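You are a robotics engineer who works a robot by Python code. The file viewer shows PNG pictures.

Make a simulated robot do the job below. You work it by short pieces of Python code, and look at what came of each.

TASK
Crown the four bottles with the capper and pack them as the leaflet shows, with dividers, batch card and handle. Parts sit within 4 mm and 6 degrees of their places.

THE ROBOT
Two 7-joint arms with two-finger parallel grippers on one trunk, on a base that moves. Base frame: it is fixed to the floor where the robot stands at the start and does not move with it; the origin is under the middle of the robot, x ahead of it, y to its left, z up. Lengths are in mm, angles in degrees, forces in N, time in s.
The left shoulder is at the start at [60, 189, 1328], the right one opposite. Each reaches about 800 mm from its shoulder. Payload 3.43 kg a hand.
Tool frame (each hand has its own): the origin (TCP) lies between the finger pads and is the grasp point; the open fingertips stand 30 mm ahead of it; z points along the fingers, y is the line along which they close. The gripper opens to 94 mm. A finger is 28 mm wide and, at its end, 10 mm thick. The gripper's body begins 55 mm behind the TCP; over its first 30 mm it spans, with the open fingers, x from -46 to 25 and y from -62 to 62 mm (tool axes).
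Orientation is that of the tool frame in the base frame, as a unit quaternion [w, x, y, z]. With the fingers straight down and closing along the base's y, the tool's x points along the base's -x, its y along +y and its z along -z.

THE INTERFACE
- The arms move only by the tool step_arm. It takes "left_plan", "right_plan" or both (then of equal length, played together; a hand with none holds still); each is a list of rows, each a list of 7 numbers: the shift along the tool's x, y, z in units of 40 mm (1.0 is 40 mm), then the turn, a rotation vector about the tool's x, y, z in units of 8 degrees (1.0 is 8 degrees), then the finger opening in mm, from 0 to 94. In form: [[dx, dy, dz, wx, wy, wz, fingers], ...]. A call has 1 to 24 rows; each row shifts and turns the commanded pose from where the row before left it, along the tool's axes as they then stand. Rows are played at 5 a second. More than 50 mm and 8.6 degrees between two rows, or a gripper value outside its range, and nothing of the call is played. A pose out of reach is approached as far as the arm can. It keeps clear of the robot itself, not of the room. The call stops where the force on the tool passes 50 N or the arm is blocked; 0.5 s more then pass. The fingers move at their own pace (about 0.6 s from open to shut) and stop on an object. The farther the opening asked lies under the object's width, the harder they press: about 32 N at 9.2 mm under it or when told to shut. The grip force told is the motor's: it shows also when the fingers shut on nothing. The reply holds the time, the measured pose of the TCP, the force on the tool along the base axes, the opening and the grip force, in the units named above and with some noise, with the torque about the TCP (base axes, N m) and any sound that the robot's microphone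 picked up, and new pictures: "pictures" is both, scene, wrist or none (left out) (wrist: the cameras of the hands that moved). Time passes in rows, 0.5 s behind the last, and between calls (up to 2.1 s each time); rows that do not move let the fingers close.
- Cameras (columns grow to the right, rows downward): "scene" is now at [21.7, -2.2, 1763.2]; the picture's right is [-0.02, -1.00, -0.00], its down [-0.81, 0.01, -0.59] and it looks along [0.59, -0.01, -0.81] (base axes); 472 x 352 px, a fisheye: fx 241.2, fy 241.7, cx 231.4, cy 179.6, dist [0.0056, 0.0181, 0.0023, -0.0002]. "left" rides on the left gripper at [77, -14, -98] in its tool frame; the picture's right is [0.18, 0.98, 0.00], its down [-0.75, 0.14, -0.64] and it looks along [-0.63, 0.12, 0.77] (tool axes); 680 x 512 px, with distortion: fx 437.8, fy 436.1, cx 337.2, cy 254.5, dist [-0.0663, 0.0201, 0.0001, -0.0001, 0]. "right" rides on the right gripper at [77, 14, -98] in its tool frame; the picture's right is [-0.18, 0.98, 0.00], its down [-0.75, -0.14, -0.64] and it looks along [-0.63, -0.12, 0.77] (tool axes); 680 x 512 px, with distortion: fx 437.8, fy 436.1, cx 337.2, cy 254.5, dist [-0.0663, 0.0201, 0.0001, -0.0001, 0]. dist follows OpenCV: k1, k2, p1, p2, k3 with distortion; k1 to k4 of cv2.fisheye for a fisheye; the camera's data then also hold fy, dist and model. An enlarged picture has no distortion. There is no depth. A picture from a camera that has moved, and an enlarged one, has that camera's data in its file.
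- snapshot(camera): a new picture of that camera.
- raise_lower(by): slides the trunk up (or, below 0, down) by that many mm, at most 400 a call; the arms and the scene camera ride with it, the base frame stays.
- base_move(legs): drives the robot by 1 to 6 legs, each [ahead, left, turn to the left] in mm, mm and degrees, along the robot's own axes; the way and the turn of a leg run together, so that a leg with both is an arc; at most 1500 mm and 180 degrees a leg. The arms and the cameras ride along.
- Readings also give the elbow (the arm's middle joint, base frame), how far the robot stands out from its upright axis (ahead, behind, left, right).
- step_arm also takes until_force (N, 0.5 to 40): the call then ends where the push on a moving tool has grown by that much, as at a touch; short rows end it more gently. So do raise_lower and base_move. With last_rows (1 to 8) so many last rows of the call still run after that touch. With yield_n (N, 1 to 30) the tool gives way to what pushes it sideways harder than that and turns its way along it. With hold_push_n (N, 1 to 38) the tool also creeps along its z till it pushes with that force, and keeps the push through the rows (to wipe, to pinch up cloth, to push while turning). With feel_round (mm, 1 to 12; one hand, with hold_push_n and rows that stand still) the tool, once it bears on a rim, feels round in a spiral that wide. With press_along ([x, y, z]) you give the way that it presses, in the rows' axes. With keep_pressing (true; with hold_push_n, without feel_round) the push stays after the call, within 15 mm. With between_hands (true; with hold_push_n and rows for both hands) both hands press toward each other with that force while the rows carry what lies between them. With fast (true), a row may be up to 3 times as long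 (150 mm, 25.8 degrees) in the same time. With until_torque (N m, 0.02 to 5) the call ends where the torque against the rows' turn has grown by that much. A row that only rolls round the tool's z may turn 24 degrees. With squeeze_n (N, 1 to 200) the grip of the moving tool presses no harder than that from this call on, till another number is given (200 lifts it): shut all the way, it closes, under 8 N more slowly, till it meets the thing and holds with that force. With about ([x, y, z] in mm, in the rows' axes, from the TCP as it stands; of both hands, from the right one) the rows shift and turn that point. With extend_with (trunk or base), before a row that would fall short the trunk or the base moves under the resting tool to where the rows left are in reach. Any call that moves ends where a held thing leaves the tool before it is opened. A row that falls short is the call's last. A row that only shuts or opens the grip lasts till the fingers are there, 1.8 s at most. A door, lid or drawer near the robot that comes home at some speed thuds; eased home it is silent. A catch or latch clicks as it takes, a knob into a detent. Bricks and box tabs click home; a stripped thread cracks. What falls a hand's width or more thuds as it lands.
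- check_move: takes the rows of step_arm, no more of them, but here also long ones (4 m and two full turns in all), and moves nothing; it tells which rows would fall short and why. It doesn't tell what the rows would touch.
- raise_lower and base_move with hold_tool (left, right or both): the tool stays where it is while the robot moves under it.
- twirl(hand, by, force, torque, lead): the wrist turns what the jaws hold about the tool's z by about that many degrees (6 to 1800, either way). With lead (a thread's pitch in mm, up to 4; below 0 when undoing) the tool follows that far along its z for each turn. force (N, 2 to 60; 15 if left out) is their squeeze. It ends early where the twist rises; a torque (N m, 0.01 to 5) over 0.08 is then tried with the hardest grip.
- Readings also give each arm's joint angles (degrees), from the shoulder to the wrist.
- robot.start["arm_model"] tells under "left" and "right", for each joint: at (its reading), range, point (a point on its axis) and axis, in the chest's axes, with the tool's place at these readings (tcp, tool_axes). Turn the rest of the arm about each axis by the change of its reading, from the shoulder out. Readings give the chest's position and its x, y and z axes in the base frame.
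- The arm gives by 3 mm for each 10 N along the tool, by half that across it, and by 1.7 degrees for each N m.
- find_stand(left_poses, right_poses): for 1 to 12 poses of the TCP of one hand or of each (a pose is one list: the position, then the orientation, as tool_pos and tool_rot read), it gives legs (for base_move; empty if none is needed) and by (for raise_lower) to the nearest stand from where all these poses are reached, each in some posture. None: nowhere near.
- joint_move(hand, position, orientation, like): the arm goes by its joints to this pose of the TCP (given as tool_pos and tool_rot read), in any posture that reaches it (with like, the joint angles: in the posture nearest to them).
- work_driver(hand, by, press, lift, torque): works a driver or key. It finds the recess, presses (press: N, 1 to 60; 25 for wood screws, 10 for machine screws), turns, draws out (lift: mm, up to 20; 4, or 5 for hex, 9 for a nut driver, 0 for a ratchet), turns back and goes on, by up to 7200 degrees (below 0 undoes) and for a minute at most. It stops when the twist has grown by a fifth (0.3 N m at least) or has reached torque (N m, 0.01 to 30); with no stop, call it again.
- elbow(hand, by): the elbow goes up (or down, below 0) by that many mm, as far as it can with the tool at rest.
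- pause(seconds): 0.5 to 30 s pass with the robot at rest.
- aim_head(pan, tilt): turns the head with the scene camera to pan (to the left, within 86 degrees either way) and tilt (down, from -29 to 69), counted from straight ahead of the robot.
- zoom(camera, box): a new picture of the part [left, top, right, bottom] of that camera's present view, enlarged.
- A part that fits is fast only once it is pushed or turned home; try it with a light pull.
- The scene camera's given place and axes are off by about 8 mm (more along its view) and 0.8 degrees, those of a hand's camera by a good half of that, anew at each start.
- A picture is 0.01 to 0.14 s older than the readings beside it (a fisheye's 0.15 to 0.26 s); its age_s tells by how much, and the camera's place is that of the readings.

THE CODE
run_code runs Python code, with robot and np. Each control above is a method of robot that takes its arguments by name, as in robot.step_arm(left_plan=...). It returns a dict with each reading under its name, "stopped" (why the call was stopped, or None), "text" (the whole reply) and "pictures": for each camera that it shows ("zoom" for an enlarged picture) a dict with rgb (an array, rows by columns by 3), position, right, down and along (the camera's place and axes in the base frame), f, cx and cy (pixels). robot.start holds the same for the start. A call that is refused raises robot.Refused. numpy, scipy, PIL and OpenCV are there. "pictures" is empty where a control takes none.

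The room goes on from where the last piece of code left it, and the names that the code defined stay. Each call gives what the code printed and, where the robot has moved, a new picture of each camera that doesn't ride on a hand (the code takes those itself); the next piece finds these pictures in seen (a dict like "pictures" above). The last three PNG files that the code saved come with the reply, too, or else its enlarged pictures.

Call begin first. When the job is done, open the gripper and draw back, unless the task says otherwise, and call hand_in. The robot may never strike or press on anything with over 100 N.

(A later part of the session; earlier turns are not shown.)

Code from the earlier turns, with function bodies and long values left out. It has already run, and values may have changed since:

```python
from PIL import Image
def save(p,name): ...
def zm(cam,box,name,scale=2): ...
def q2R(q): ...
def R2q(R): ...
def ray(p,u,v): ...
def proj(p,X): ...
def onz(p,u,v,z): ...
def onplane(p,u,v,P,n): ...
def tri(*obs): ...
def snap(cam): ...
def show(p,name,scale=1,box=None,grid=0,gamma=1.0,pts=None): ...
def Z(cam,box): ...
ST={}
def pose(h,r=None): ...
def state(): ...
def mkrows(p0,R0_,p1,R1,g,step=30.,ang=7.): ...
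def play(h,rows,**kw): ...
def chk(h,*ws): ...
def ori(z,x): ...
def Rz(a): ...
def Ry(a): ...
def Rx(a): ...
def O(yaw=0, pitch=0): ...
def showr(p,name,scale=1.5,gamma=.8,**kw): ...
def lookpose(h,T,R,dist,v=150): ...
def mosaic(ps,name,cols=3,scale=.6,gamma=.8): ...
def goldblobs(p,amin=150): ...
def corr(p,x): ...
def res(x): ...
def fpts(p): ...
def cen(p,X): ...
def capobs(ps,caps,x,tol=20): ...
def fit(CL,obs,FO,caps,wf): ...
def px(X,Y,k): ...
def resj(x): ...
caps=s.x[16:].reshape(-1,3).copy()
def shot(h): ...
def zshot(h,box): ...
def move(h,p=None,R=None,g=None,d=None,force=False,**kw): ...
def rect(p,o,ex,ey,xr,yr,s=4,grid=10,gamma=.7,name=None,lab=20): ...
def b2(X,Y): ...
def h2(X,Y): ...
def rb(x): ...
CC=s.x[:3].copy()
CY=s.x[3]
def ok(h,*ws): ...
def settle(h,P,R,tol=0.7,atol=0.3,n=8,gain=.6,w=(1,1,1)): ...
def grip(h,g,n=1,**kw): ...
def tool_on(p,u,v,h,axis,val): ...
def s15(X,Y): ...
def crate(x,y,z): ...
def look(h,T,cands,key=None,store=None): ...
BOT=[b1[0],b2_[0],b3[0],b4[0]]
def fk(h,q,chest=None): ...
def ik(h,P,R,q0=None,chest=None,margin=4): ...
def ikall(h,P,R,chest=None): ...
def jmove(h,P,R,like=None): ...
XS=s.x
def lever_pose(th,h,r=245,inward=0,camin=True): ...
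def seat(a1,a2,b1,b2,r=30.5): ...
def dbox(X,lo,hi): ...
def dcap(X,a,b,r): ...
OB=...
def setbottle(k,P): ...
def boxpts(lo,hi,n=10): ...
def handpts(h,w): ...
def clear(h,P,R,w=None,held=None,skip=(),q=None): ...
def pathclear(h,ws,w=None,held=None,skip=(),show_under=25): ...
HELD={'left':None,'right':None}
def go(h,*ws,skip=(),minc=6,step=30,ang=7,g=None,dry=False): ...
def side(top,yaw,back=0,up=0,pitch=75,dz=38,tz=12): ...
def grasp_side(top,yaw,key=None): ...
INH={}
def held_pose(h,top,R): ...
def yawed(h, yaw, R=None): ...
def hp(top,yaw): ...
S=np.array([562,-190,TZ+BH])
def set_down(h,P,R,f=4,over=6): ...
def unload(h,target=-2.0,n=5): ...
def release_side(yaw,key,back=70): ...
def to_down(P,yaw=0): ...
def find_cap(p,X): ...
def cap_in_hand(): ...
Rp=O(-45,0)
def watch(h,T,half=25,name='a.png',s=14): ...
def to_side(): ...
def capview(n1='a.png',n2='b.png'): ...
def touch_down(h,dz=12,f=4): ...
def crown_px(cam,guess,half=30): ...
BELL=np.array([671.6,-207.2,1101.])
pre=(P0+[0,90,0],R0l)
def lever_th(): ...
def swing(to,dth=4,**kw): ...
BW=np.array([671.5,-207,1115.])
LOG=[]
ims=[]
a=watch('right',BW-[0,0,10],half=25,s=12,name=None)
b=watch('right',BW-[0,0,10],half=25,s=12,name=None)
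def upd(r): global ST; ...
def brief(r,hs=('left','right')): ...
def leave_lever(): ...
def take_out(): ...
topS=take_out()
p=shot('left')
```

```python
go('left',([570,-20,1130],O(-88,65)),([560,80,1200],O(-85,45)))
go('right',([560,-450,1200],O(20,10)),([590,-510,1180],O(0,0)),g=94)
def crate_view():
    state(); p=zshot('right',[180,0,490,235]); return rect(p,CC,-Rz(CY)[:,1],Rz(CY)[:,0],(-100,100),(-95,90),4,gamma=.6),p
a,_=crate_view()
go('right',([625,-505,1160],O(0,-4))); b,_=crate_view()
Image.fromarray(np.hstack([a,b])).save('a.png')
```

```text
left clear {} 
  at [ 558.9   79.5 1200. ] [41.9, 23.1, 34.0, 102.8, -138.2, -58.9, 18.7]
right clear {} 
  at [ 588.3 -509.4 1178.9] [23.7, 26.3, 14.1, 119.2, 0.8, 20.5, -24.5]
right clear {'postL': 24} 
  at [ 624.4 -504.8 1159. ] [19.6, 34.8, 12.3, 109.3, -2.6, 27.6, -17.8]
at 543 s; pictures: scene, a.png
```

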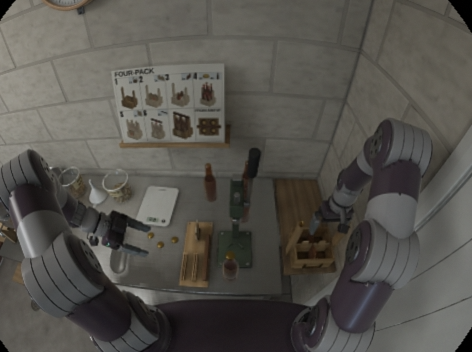

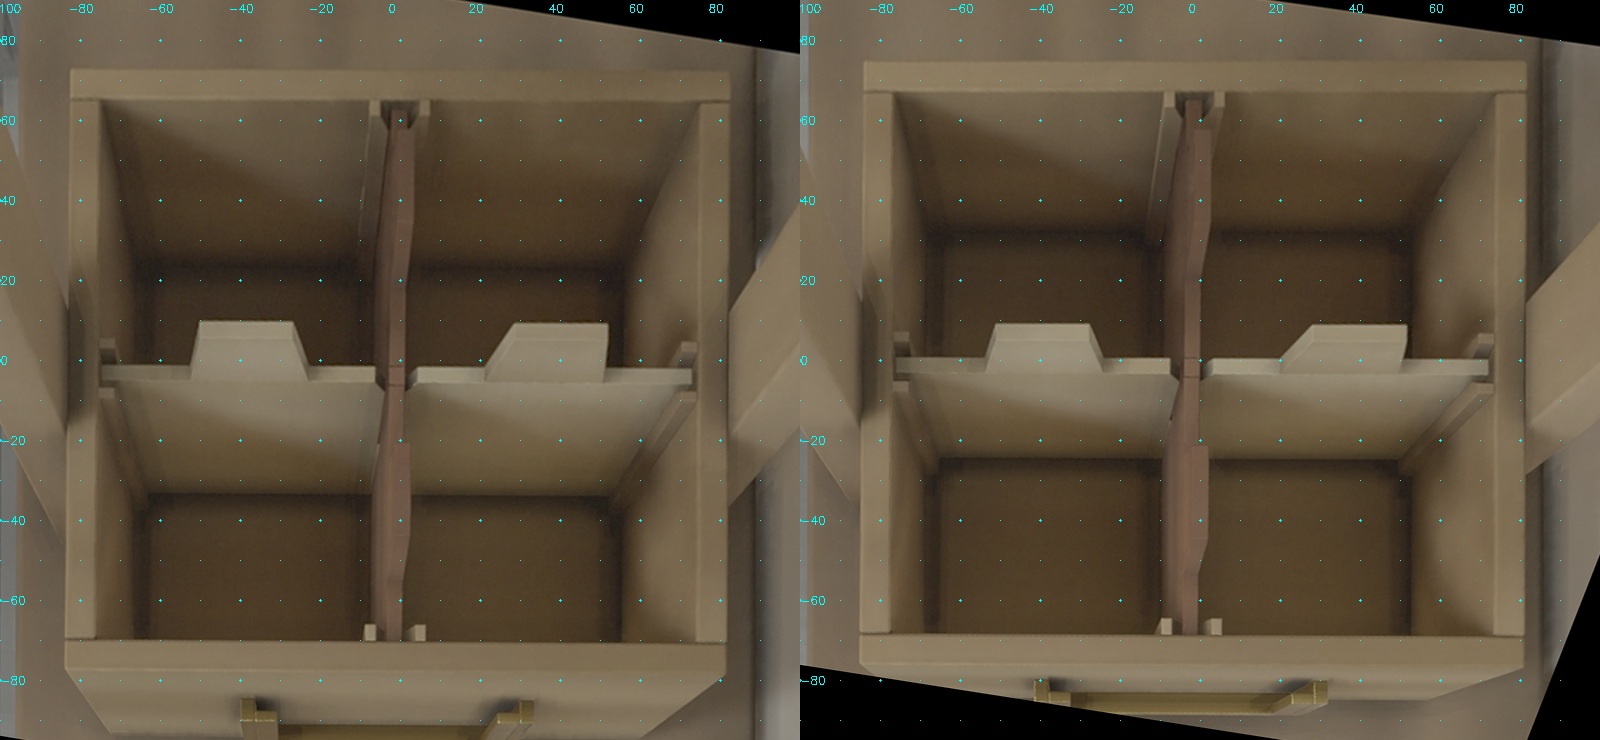

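```python
CC=np.array([666.3,-524.2,943.5]); CY=-1.9
Rd=O(0,0)
def hover_bottle(top):
    go('right',([565,-400,1200],Rd),(np.array([top[0],top[1],1180]),Rd),g=56); state()
    g=np.array([top[0],top[1],1086.5]); o1=crown_px('right',g); a=onz(*o1,1086.5)
    go('right',(np.array([a[0],a[1],1140]),Rd),skip=('bns','bbs')); state(); o2=crown_px('right',a); b=onz(*o2,1086.5); print(a,b,tri(o1,o2))
    show(o2[0],'a.png',1,gamma=.7,pts=[b]); return b
cb=hover_bottle(topS)
```

```text
right clear {'lever': 24} 
  at [ 561.8 -189.3 1181.3] [-34.9, 25.5, 15.9, 117.0, -0.4, 21.9, 35.1]
right area 1.06
right clear {} 
  at [ 562.6 -187.7 1137.6] [-35.2, 31.3, 19.1, 114.4, -1.2, 15.2, 36.2]
right area 1.08
[ 565.16 -187.46 1086.5 ] [ 566.18 -186.36 1086.5 ] (array([ 562.27, -186.26, 1093.57]), [0.6, 0.6])
at 548 s; pictures: scene, a.png
```

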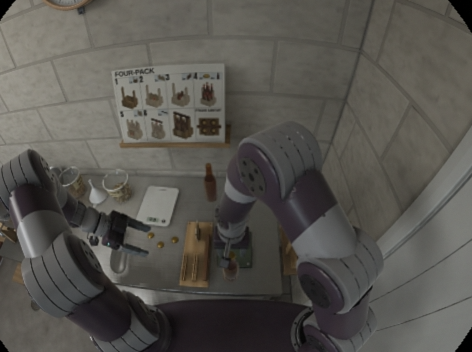

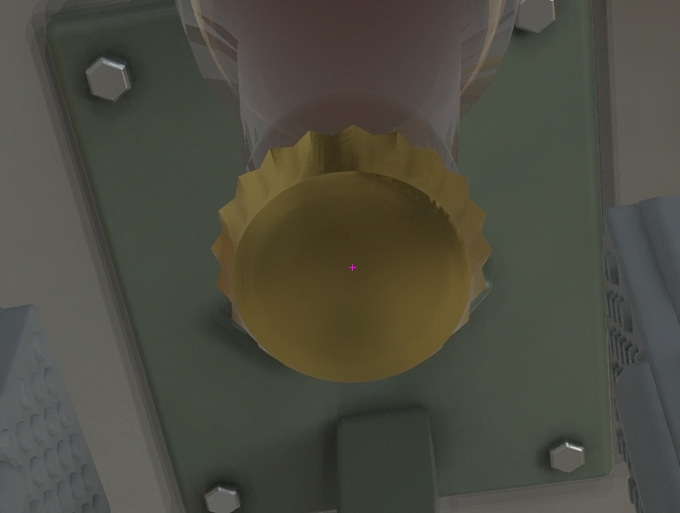

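```python
def grasp_top(c,key='s'):
    P=np.array([c[0],c[1],1076.5])
    go('right',(P,Rd),skip=('bn'+key,'bb'+key),step=15); settle('right',P,Rd,tol=.9,n=5,w=(1,1,.3),gain=.5,atol=.4)
    grip('right',40,3); r=grip('right',0,4); brief(r,['right'])
    tp,tR=pose('right'); T=tR.T@(np.array([c[0],c[1],1088.5])-tp); up=tR.T@np.array([0,0,1.]); T[1]=0; INH['right']=(T,up); print(T)
    HELD['right']=(np.array([T-up*s for s in (8,40,70,110,140,170,198)]),np.array([16,16,18,31,31,31,31.])); setbottle(key,None)
    move('right',d=[0,0,12],step=3,quiet=True); state(); brief(ST,['right'])
grasp_top(np.array([565.6,-187.2]))
p=shot('left'); show(p,'a.png',1.5,box=(100,0,600,370),gamma=.7)
p=shot('right'); show(p,'b.png',1.5,box=(100,0,600,370),gamma=.7)
```

```text
right clear {} 
  at [ 565.6 -187.4 1077.4] [-34.7, 40.9, 22.5, 108.4, 0.6, 8.0, 33.8]
settled right 0 err [ 0.  -0.2  0.9] [0.11 0.   0.  ]
t=552 stop= | right p=[ 565.7 -187.6 1077.7] F=[ 0.01 -0.48 -0.24] T=[-0.05  0.02  0.  ] w=33.0 g=32.1
[  0.12   0.   -10.8 ]
t=553 stop= | right p=[ 567.3 -186.8 1088.1] F=[ 0.42 -0.17 -5.11] T=[-0.01 -0.03 -0.04] w=33.0 g=32.2
at 553 s; pictures: scene, a.png, b.png
```

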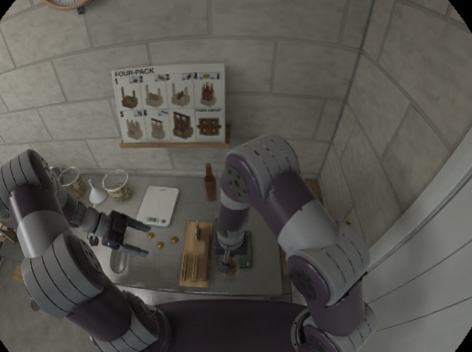

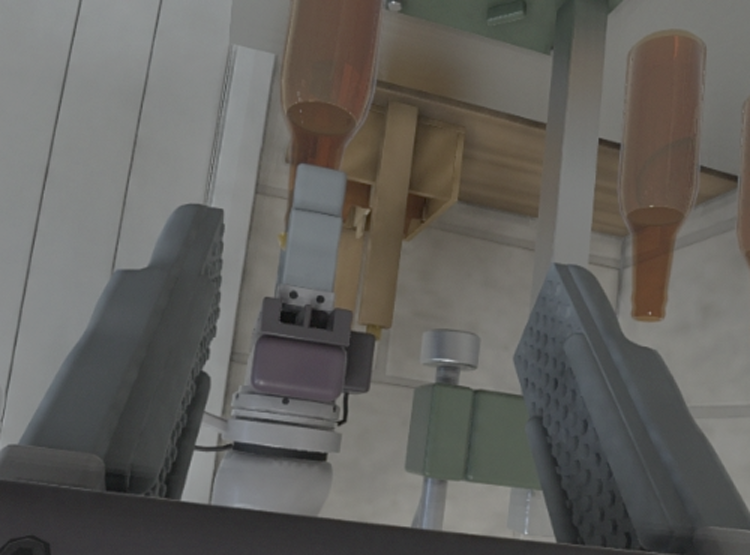

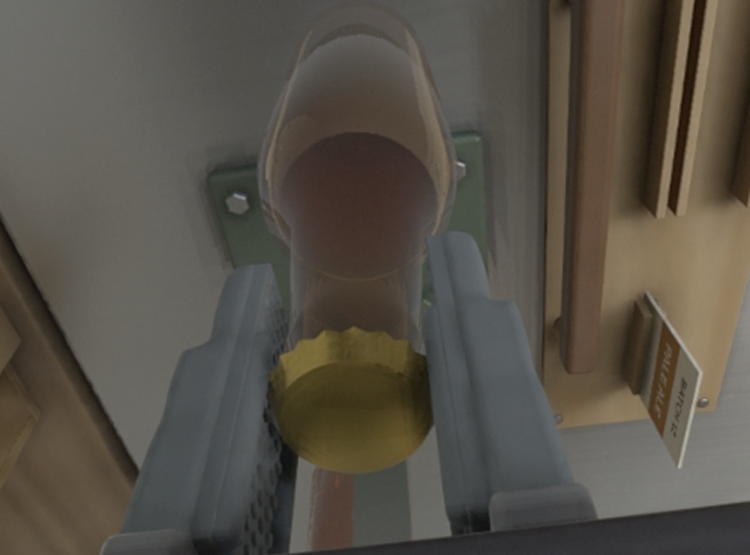

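```python
OB['crate']=('b',[589,-611,859],[745,-441,965])
Rk=O(CY,0)
def cell(ix,iy): return crate(34.85*ix,38.35*iy,0)
def rp(top,R=None): return held_pose('right',top,Rk if R is None else R)
def carry_to(ix,iy):
    c=cell(ix,iy); tp=pose('right')[0]
    ws=[rp([tp[0],tp[1],1207]),rp([562,-400,1207]),rp([575,-522,1207])]
    if ix>0: ws+=[rp([c[0],-525,1207])]
    ws+=[rp(c+[0,0,1207])]
    go('right',*ws,step=15)
    P,R=rp(c+[0,0,1200]); settle('right',P,R,tol=.9,n=5,w=(1,.7,.2),gain=.5,atol=.25); state(); brief(ST,['right'])
    return c
def cell_view(c,zb):
    p=zshot('right',[230,0,470,180]); 
    ring=[c+[30.5*np.cos(a),30.5*np.sin(a),zb+8] for a in np.linspace(0,2*np.pi,24,endpoint=False)]
    show(p,'a.png',1.5,gamma=.6,pts=ring+[crate(x,y,CC[2]) for x in (-68,-1.7,1.7,68) for y in (-75,0,75)])
    p=shot('left'); u=proj(p,c+[0,0,1010])[0]; z=zshot('left',[u[0]-110,max(0,u[1]-90),u[0]+110,u[1]+110])
    rect(z,[0,c[1],0],[-1,0,0],[0,0,1],(-780,-560),(920,1150),4,name='b.png',gamma=.6)
c=carry_to(1,-1); cell_view(c,971)
```

```text
right clear {'crate': 13, 'rwall': 13, 'postR': 14, 'lever': 20} 
  at [ 697.7 -564.8 1197.1] [24.3, 39.4, 10.0, 89.9, -0.2, 40.5, -22.8]
settled right 2 err [-0.08 -0.11 -0.3 ] [-0.23  0.   -0.05]
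t=567 stop= | right p=[ 699.8 -563.8 1188.9] F=[-0.1  -0.16 -5.53] T=[-0.01 -0.03  0.  ] w=32.5 g=32.0
at 567 s; pictures: scene, a.png, b.png
```

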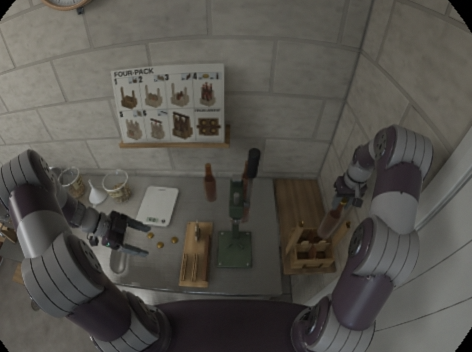

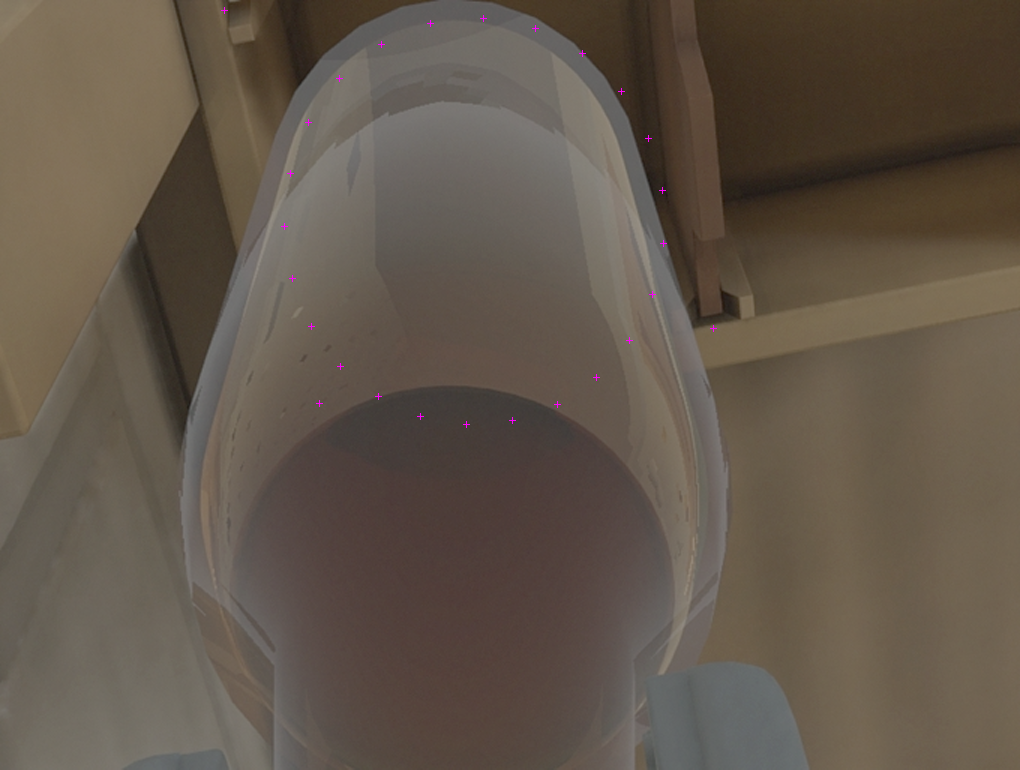

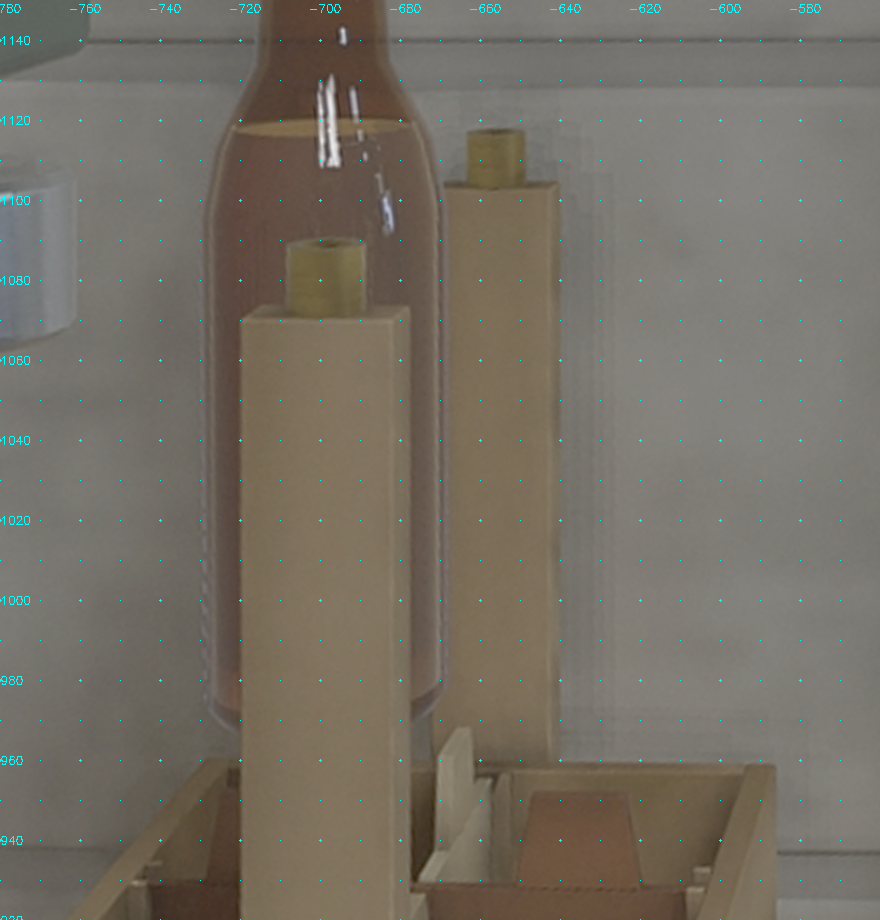

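```python
off=np.array([1.3,2.3,0])
P,R=rp(c+off+[0,0,1200]); settle('right',P,R,tol=.8,n=5,w=(1,.8,.2),gain=.6,atol=.3)
def lower_in(c,off):
    P,R=rp(c+off+[0,0,1160]); r=move('right',P,R,step=4,until_force=3,quiet=True)
    if not r['stopped']:
        P,R=rp(c+off+[0,0,1110]); r=move('right',P,R,step=5,until_force=3,quiet=True)
    if not r['stopped']:
        P,R=rp(c+off+[0,0,1091]); r=move('right',P,R,step=2,until_force=4,quiet=True)
    state(); brief(ST,['right']); tp,tR=pose('right'); top=tp+tR@INH['right'][0]; print('top',top,top-c); return top
top=lower_in(c,off)
p=shot('right'); show(p,'a.png',2,box=(100,0,600,370),gamma=.6)
```

```text
settled right 4 err [-0.28 -0.51 -0.2 ] [0.35 0.11 0.07]
t=577 stop=stopped in row 10 (right hand): the force on the tool changed by as mu | right p=[ 701.  -561.7 1087.3] F=[ 0.7  1.3 -2.8] T=[-0.1  -0.03  0.  ] w=32.3 g=32.2
t=578 stop= | right p=[ 700.  -560.2 1084.7] F=[ 0.21 -0.15 -2.86] T=[-0.15 -0.04 -0.03] w=32.3 g=32.0
top [ 699.86 -560.2  1095.5 ] [  -0.      3.49 1095.5 ]
at 577 s; pictures: scene, a.png
```

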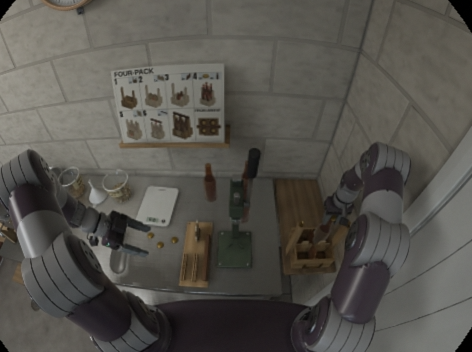

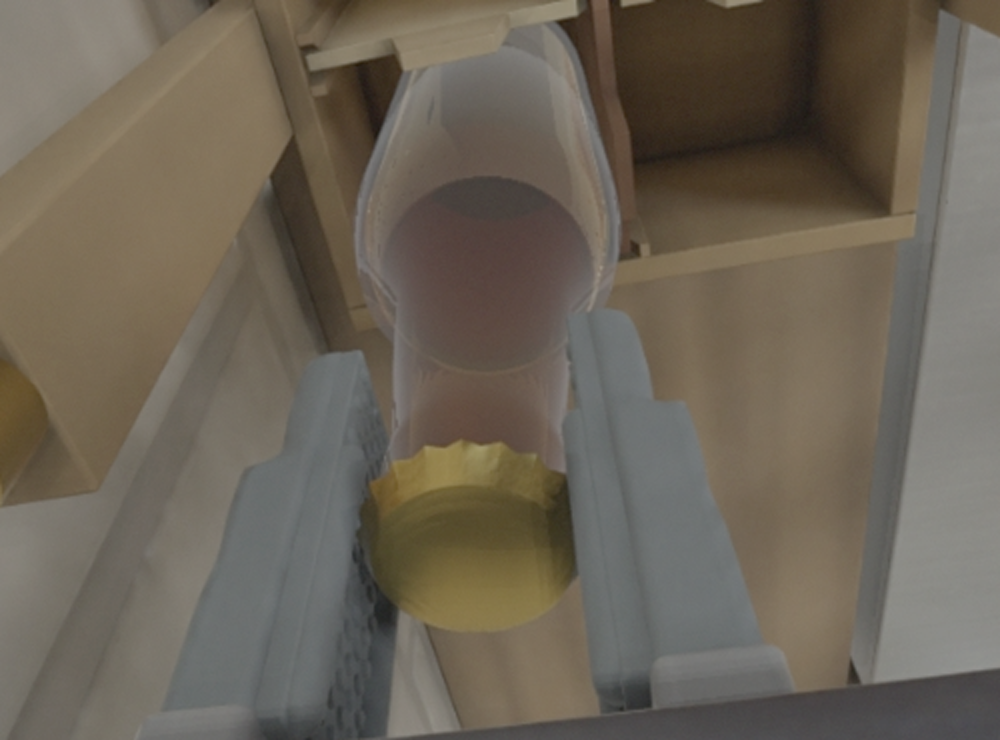

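```python
def release_top(c,key):
    grip('right',38,4); grip('right',50,2); HELD['right']=None
    move('right',d=[0,0,75],step=12,until_force=5,quiet=True); setbottle(key,[c[0],c[1],1098])
def measure_cell(c,name='a.png'):
    go('right',([c[0]-35,-520,1200],Rk),g=94); state()
    o=crown_px('right',np.array([c[0],c[1],1095.5])); P=onz(*o,1095.5); q=Rz(CY).T@(P-CC); print('crown in carrier',q[:2])
    p=zshot('right',[170,0,520,260]); rect(p,CC,-Rz(CY)[:,1],Rz(CY)[:,0],(-100,100),(-50,100),5,gamma=.6,name=name)
release_top(c,'c0'); measure_cell(c)
sv=corr(snap('scene'),XS); u=proj(sv,[666,-524,990])[0]; z=Z('scene',[u[0]-35,u[1]-35,u[0]+35,u[1]+35]); show(z,'b.png',2,gamma=.6)
```

```text
right clear {'rwall': 22} 
  at [ 665.6 -519.7 1198.4] [20.4, 30.5, 15.0, 100.2, -0.2, 34.0, -18.5]
right area 1.1
crown in carrier [ 35.36 -31.48]
at 585 s; pictures: scene, a.png, b.png
```

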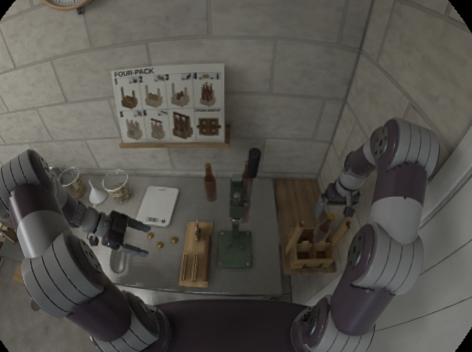

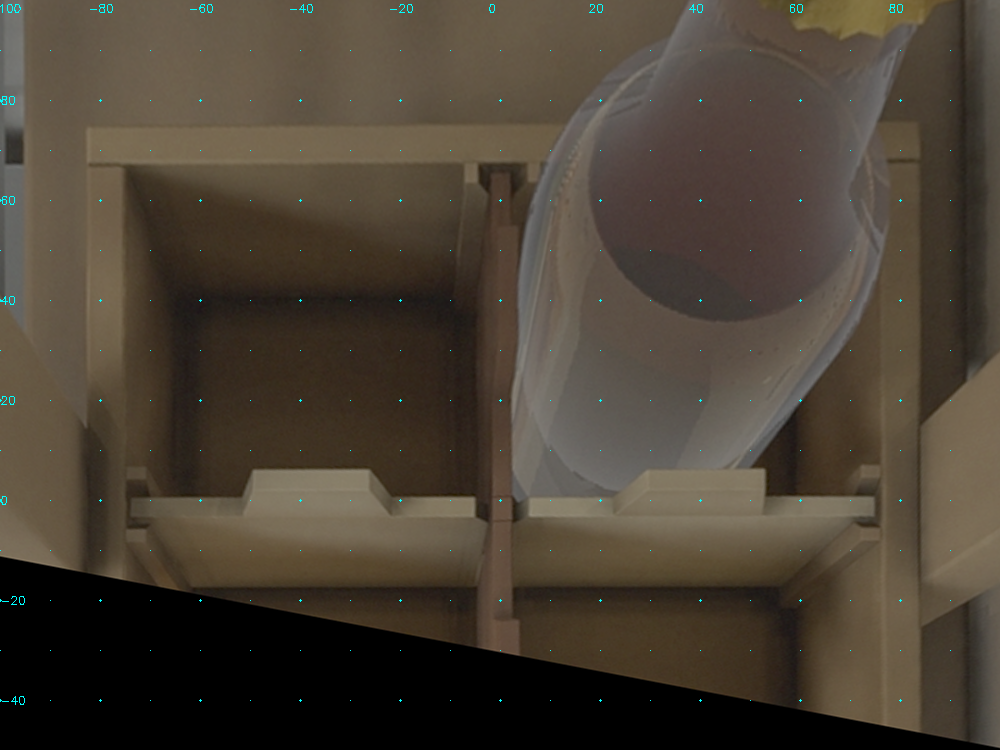

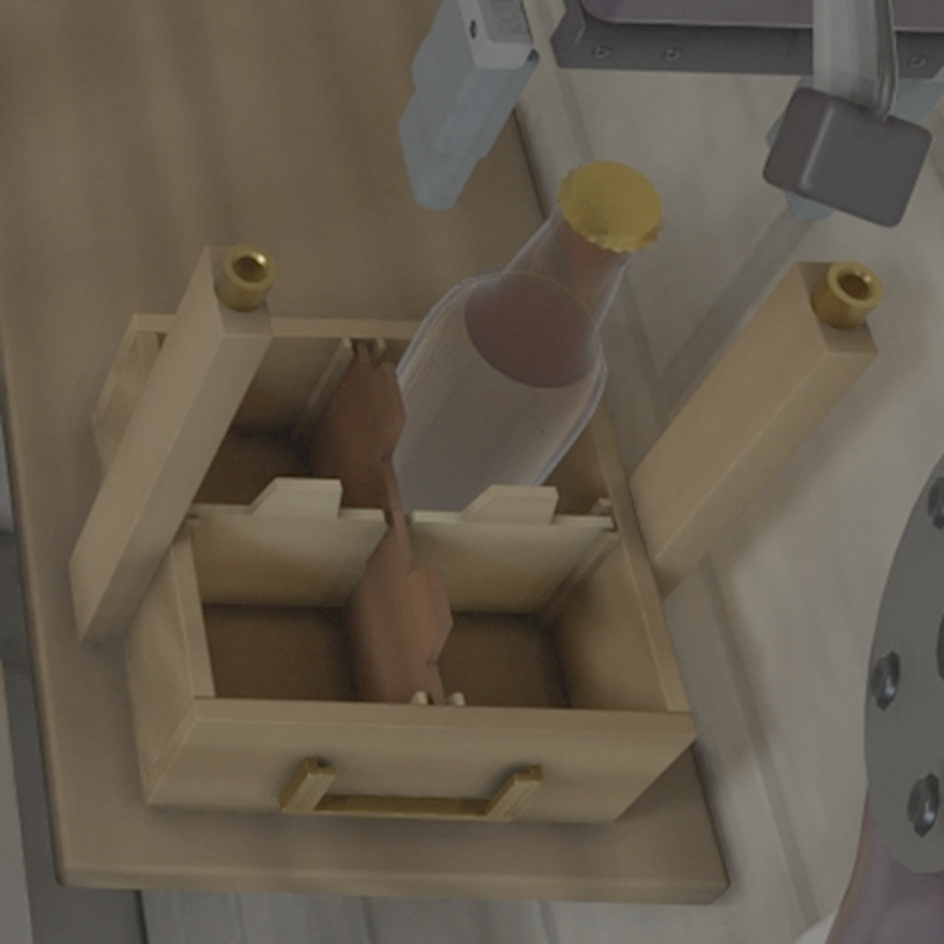

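```python
cb=crate(35.0,-32.3,1097.5)
def grasp_deep(top,key,R,depth=28):
    P=np.array([top[0],top[1],top[2]-depth])
    go('right',(P+[0,0,85],R),g=50,skip=('bn'+key,'bb'+key)); go('right',(P,R),skip=('bn'+key,'bb'+key),step=15,minc=4); settle('right',P,R,tol=.9,n=5,w=(1,1,.5),gain=.5,atol=.4)
    grip('right',40,3); r=grip('right',0,4); brief(r,['right'])
    tp,tR=pose('right'); T=tR.T@(np.array(top)-tp); up=tR.T@np.array([0,0,1.]); T[1]=0; INH['right']=(T,up); print(T)
    HELD['right']=(np.array([T-up*s for s in (8,40,70,110,140,170,198)]),np.array([16,16,18,31,31,31,31.])); setbottle(key,None)
grasp_deep(cb,'c0',Rk)
p0=pose('right')[0].copy()
p=shot('right'); PG0=p; show(p,'a.png',2,box=(100,0,600,370),gamma=.6)
```

```text
right clear {'postR': 13, 'rwall': 15} 
  at [ 702.2 -560.7 1156.8] [23.5, 43.5, 13.1, 86.9, -0.1, 36.5, -21.6]
right clear {'postR': 3, 'rwall': 17} 
Traceback (most recent call last):
  File "code111", line 9, in <module>
    grasp_deep(cb,'c0',Rk)
    ~~~~~~~~~~^^^^^^^^^^^^
  File "code111", line 5, in grasp_deep
    go('right',(P+[0,0,85],R),g=50,skip=('bn'+key,'bb'+key)); go('right',(P,R),skip=('bn'+key,'bb'+key),step=15,minc=4); settle('right',P,R,tol=.9,n=5,w=(1,1,.5),gain=.5,atol=.4)
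                                                              ~~^^^^^^^^^^^^^^^^^^^^^^^^^^^^^^^^^^^^^^^^^^^^^^^^^^^^^^^
  File "code72", line 51, in go
    if c and min(c.values())<minc: raise RuntimeError('too close')
                                   ^^^^^^^^^^^^^^^^^^^^^^^^^^^^^^^
RuntimeError: too close
at 586 s; pictures: scene
```

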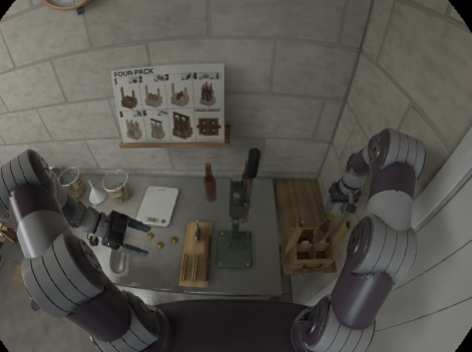

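```python
def Rcell(ix,iy): return O(CY-9*ix*iy,0)
def grasp_deep(top,key,R,depth=28):
    P=np.array([top[0],top[1],top[2]-depth])
    go('right',(P+[0,0,85],R),g=46,skip=('bn'+key,'bb'+key)); grip('right',46,2); settle('right',P+[0,0,80],R,tol=1.2,n=3,w=(1,1,.1),gain=.5,atol=.5)
    print(pathclear('right',[(P,R)],skip=('bn'+key,'bb'+key)))
    r=move('right',P,R,step=5,until_force=4,quiet=True)
    if r['stopped']: raise RuntimeError('touched')
    settle('right',P,R,tol=.9,n=5,w=(1,1,.5),gain=.5,atol=.4)
    grip('right',40,3); r=grip('right',0,4); brief(r,['right'])
    tp,tR=pose('right'); T=tR.T@(np.array(top)-tp); up=tR.T@np.array([0,0,1.]); T[1]=0; INH['right']=(T,up); print(T)
    HELD['right']=(np.array([T-up*s for s in (8,40,70,110,140,170,198)]),np.array([16,16,18,31,31,31,31.])); setbottle(key,None)
grasp_deep(cb,'c0',Rcell(1,-1))
p0=pose('right')[0].copy()
p=shot('right'); PG0=p; show(p,'a.png',2,box=(100,0,600,370),gamma=.6)
```

```text
right clear {'rwall': 18, 'postR': 18} 
  at [ 700.4 -556.  1154.3] [23.3, 43.3, 13.6, 87.4, 0.5, 35.9, -31.4]
settled right 1 err [-0.51  0.54  0.4 ] [-0.22 -0.13 -0.33]
{'postR': 9, 'rwall': 18}
settled right 1 err [-0.41 -0.16 -0.5 ] [-0.11 -0.12  0.12]
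t=594 stop= | right p=[ 699.5 -557.  1068.4] F=[-0.06 -0.05  0.03] T=[-0.05 -0.05 -0.02] w=32.9 g=32.1
[ -0.62   0.   -29.1 ]
at 594 s; pictures: scene, a.png
```

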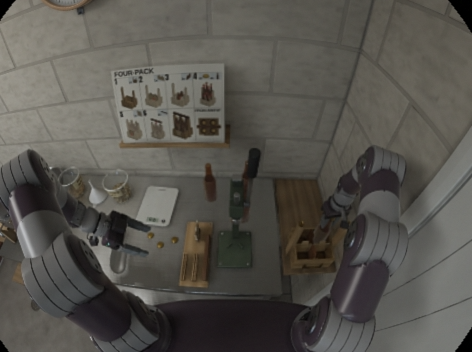

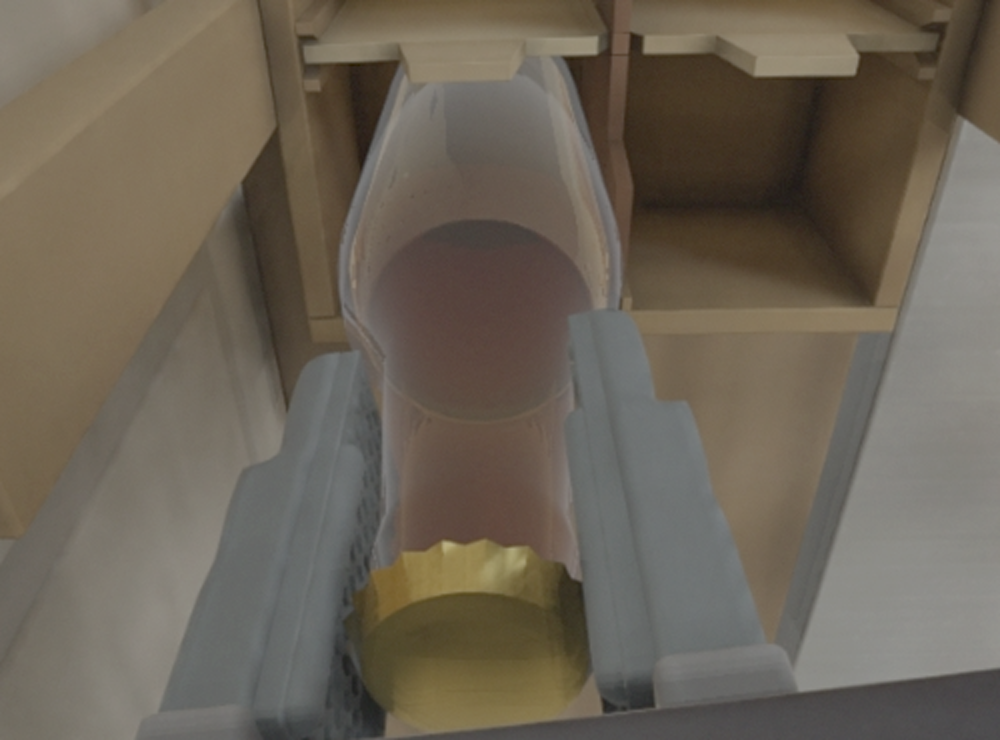

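```python
def axis_view(c,name='a.png',zr=(890,1060)):
    state(); p=zshot('right',[210,0,480,260]); ey=Rz(CY)[:,1]; ex_=Rz(CY)[:,0]
    f=c+[0,0,960]-p['position']; f[2]=0; f/=np.linalg.norm(f)
    a=rect(p,c,-ey,[0,0,1],(-50,50),zr,4.5,gamma=.6,grid=5,lab=10)
    b=rect(p,c+[0,0,CC[2]],-ey,ex_,(-60,60),(-85,85),4.5,gamma=.6,grid=5,lab=10)
    h=min(a.shape[0],b.shape[0]); Image.fromarray(np.hstack([a[:h],b[:h]])).save(name); return p
Rk1=Rcell(1,-1)
move('right',d=[0,0,5],step=2,quiet=True)
P,R=rp(c+[0,0,1101.5],Rk1); move('right',P,R,step=1.5,quiet=True); settle('right',P,R,tol=.8,n=4,w=(1,1,.3),gain=.5,atol=.3); state(); brief(ST,['right'])
pa=axis_view(c)
```

```text
settled right 3 err [-0.45 -0.04  0.2 ] [-0.12  0.11  0.01]
t=598 stop= | right p=[ 698.9 -563.6 1072.5] F=[-0.22 -0.14 -5.01] T=[-0.05 -0.01 -0.01] w=32.9 g=32.6
at 598 s; pictures: scene, a.png
```

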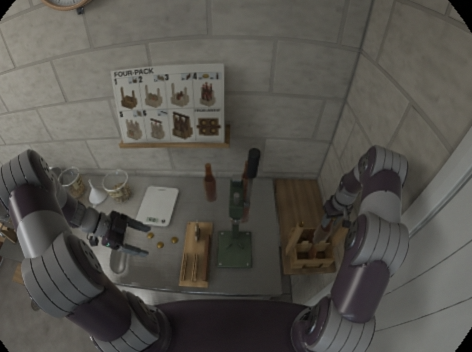

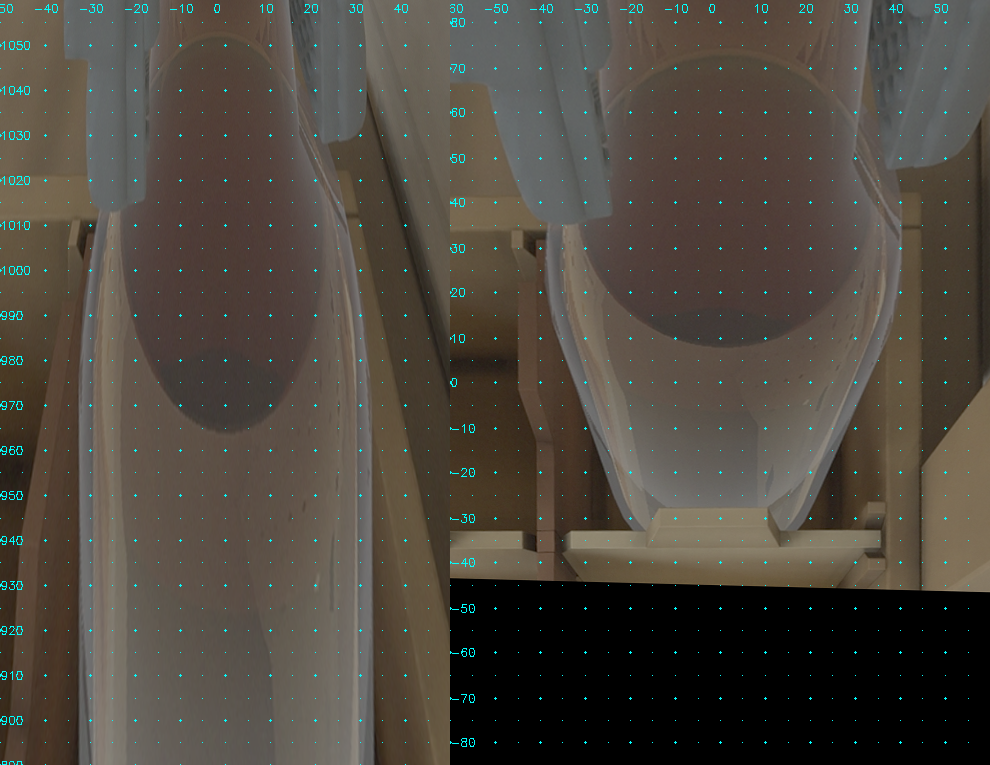

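```python
touch_down('right',dz=9)
grip('right',37,5); pa=axis_view(c,'b.png')
def release_top(c,key):
    grip('right',44,3); HELD['right']=None
    r=move('right',d=[0,0,90],step=8,until_force=5,quiet=True); setbottle(key,[c[0],c[1],1098])
    if r['stopped']: raise RuntimeError('touched')
release_top(c,'c0'); measure_cell(c)
```

```text
t=600 stop=stopped in row 5 (right hand): the force on the tool changed by as muc | right p=[ 699.6 -564.8 1068.6] F=[ 0.   0.3 -5.4] T=[-0.03  0.    0.  ] w=32.9 g=32.1
touch True [ 699.5 -564.7 1068.9] [0.0, 0.16, -5.28]
right clear {'rwall': 20} 
  at [ 662.5 -521.4 1199.4] [20.7, 29.3, 16.7, 99.7, 0.4, 34.1, -19.6]
right area 1.08
crown in carrier [ 34.18 -36.33]
at 609 s; pictures: scene, b.png, a.png
```

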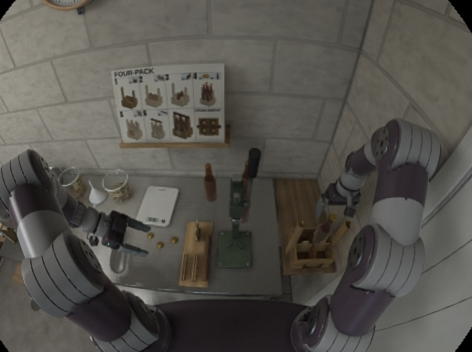

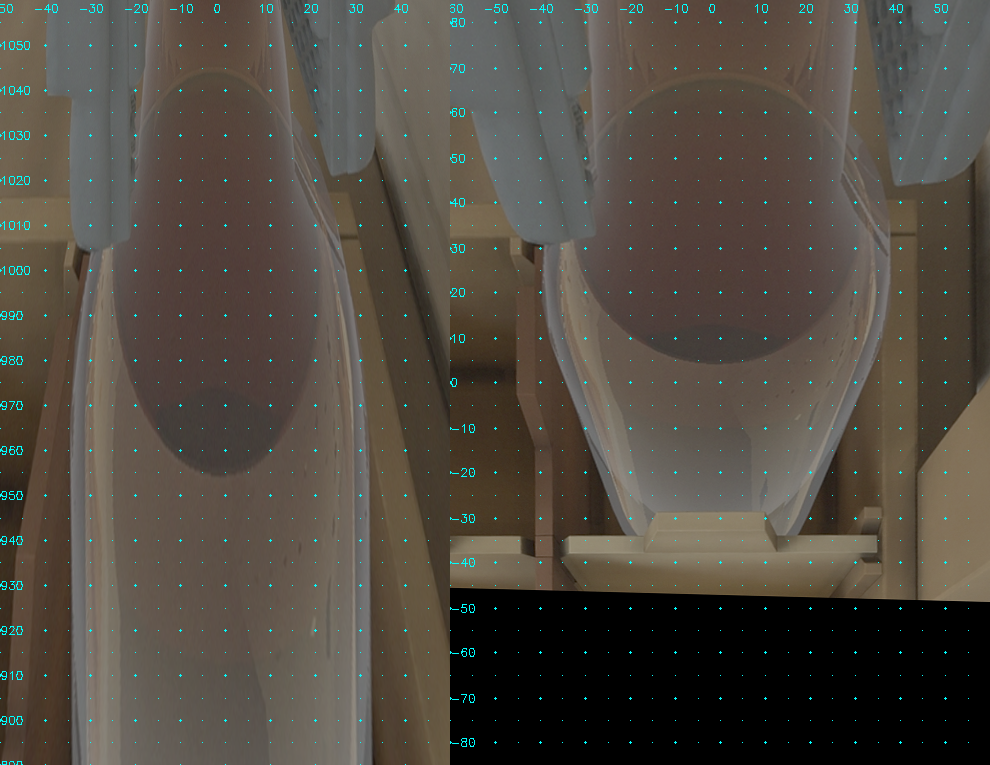

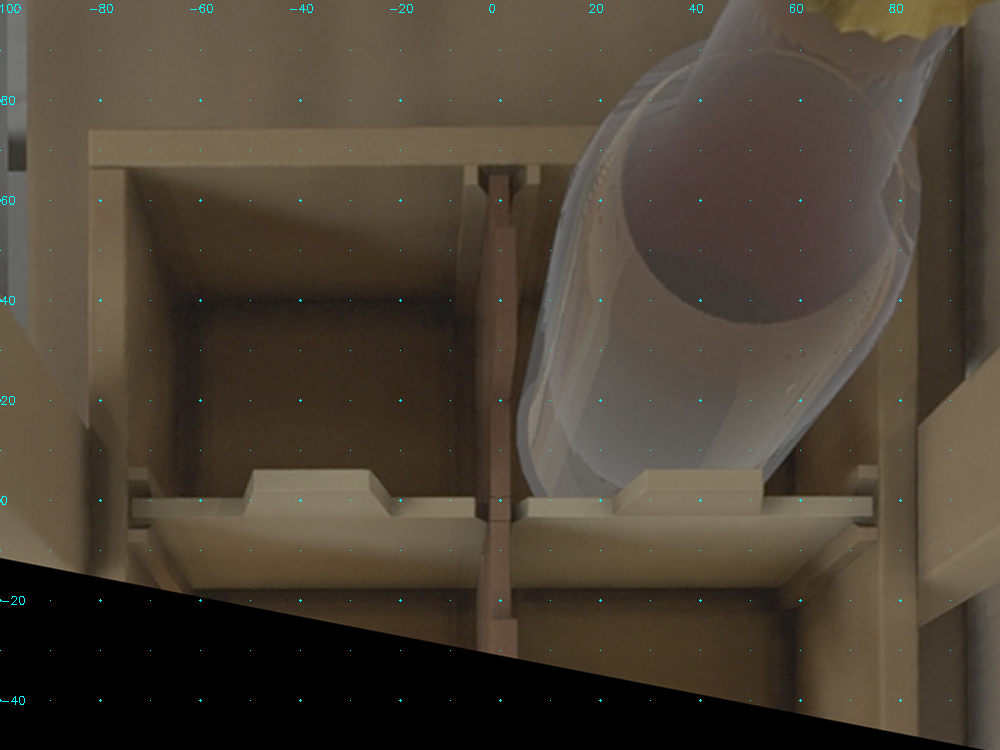

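```python
go('right',([590,-480,1210],O(20,5)),([560,-420,1200],O(70,25)),g=94)
go('left',([660,20,1160],O(-60,65)),([760,-30,1120],O(-15,75)),side(BOT[1],-15,90),g=66)
state(); p=shot('left'); show(p,'a.png',1.5,box=(100,0,600,370),gamma=.7,pts=[BOT[1],BOT[1]-[0,0,38],BOT[1]-[0,0,82]])
```

```text
right clear {} 
  at [ 559.1 -422.9 1199.6] [27.6, -0.6, 49.1, 110.0, 47.6, 34.9, -140.6]
left clear {} 
  at [ 864.6  -67.1 1050.9] [-1.9, 67.0, 43.5, 55.9, -14.3, -61.7, 3.2]
at 619 s; pictures: scene, a.png
```

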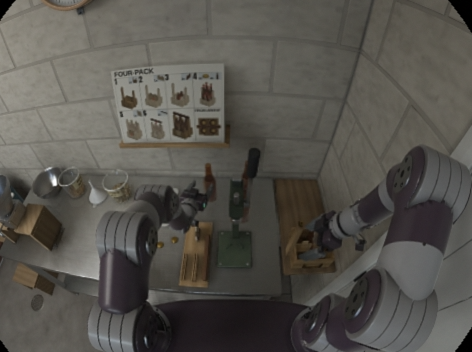

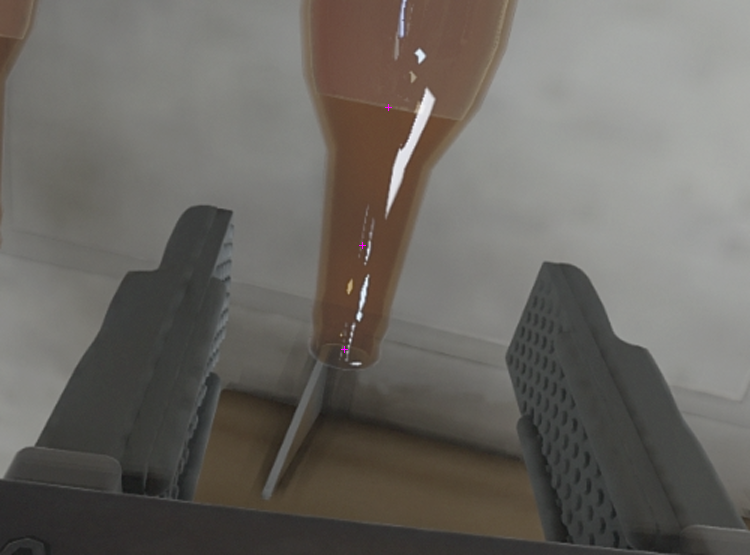

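```python
OB['bracket']=('c',[985,-125,1180],[1095,-128,1090],8)
grasp_side(BOT[1],-15,1)
move('left',d=[0,0,20],step=6,quiet=True); state(); brief(ST,['left'])
ws=[hp([880,-70,1112],-18),hp([865,-60,1195],-22),hp([720,-75,1195],-55),hp([570,-140,1195],-88),hp(S+[0,0,107],-88),hp(S+[0,0,8],-88)]
go('left',*ws,step=15,ang=4,skip=('table',))
def put_S():
    touch_down('left',dz=16); grip('left',38,5)
    top=release_side(-88,'s',back=90); print('top',top)
    state(); p=shot('left'); show(p,'a.png',1.5,box=(100,0,600,370),gamma=.7,pts=[top,top-[0,0,82]]); return top
topS=put_S()
```

```text
left clear {} 
  at [ 952.6  -92.7 1053.7] [-4.9, 83.2, 26.0, 38.4, -13.7, -42.8, 7.5]
settled left 2 err [-0.37 -0.4  -0.42] [ 0.22  0.05 -0.19]
t=624 stop= | left p=[ 951.6  -91.7 1052.5] F=[0.17 0.39 0.34] T=[-0.02 -0.09  0.01] w=31.5 g=32.0
top in tool [-36.95   0.08   2.73]
t=626 stop= | left p=[ 952.8  -89.2 1073. ] F=[-0.14 -0.01 -4.85] T=[0.01 0.02 0.01] w=31.5 g=32.1
left clear {'plate': 17} 
  at [ 562.3 -177.8 1062.5] [4.9, 54.2, 56.9, 76.1, -91.0, -74.6, -7.1]
t=640 stop=stopped in row 8 (left hand): the force on the tool changed by as much | left p=[ 560.8 -177.5 1052.9] F=[ 0.7  0.4 -4.8] T=[0.02 0.   0.01] w=31.5 g=31.7
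touch True [ 561.1 -178.1 1051.8] [-0.29, 0.0, -4.47]
top [ 561.93 -190.7  1086.95]
at 646 s; pictures: scene, a.png
```

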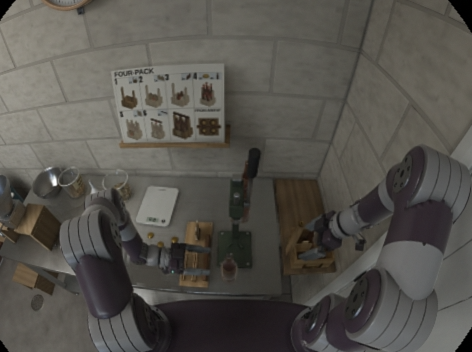

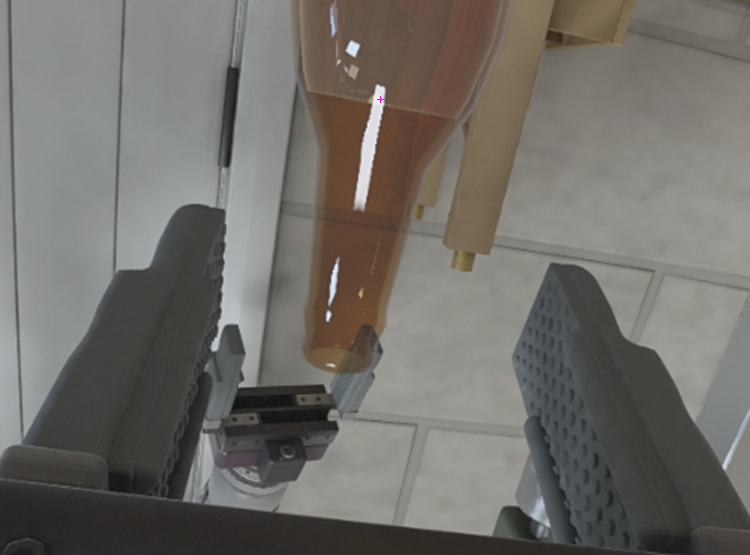

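```python
def pick_crown(k):
    go('left',([590,-40,1130],O(-80,70)),([640,80,1180],O(-20,55)))
    to_down([620,115,1130]); R=O(0,0)
    go('left',([caps[k][0],caps[k][1],1000],R),([caps[k][0],caps[k][1],940],R),g=46)
    state(); cp,ar=find_cap(shot('left'),caps[k]); print(cp,ar); assert np.linalg.norm(cp-caps[k])<5
    move('left',[cp[0],cp[1],900],R,step=15,quiet=True); settle('left',[cp[0],cp[1],897],R,tol=1,n=4,w=(1,1,.3),gain=.5)
    r=move('left',[cp[0],cp[1],884],R,step=1.5,until_force=2.5,quiet=True); state(); brief(ST,['left']); assert r['stopped'] and pose('left')[0][2]<893
    r=grip('left',20,8,squeeze_n=15); brief(r,['left'])
    move('left',d=[0,0,40],step=10,quiet=True); state(); brief(ST,['left']); assert 31<ST['left_gripper_width']<34.5
def crown_over(top):
    tp=pose('left')[0]
    go('left',([tp[0]-40,tp[1],1160],O(0,0)),([580,-60,1170],O(-30,0)),([top[0],top[1],1088.5+82],Rp))
    state(); tp,tR=pose('left'); p=shot('left'); u=proj(p,[top[0],top[1],1088.5])[0]
    a=rect(zshot('left',[u[0]-70,u[1]-52,u[0]+70,u[1]+52]),[0,0,1088.5],[0,-1,0],[1,0,0],(165,215),(540,590),13,grid=5,lab=10)
    b=rect(zshot('left',[280,130,440,250]),tp+tR[:,2]*24.3,tR[:,1],tR[:,0],(-25,25),(-25,25),13,grid=5,lab=10)
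    Image.fromarray(np.hstack([a,b])).save('a.png')
pick_crown(1); crown_over(topS)
```

```text
left clear {} 
  at [ 637.6   79.7 1183.1] [36.4, 10.4, 57.5, 109.6, -57.9, -53.7, 2.7]
left None [ 620.8  114.3 1130.2] [19.5, 29.1, 32.4, 100.9, -0.5, 17.4, -18.7]
left clear {} 
  at [699.5 115.8 940.2] [16.4, 69.4, 26.5, 64.9, 0.9, 19.4, -17.0]
[699.19 118.72 861.45] 0.9928936585798875
settled left 3 err [0.71 0.28 1.4 ] [ 0.11 -0.23  0.11]
t=659 stop=stopped in row 8 (left hand): the force on the tool changed by as much | left p=[698.8 118.9 890.2] F=[ 1.3  0.3 -0.4] T=[-0.01 -0.02  0.01] w=45.3 g=0.0
t=659 stop= | left p=[698.7 118.8 890.1] F=[ 0.12  0.34 -0.25] T=[-0.01 -0.02  0.02] w=45.3 g=0.0
t=662 stop= | left p=[698.5 119.  890.4] F=[-0.17 -0.08 -0.17] T=[0.02 0.   0.02] w=33.0 g=15.7
t=663 stop= | left p=[700.6 117.7 929.6] F=[-0.01 -0.01  0.44] T=[0.01 0.01 0.02] w=33.0 g=15.8
left clear {} 
  at [ 559.9 -187.6 1166.6] [-34.6, 17.7, 32.9, 107.5, -0.1, 21.9, -10.0]
at 670 s; pictures: scene, a.png
```

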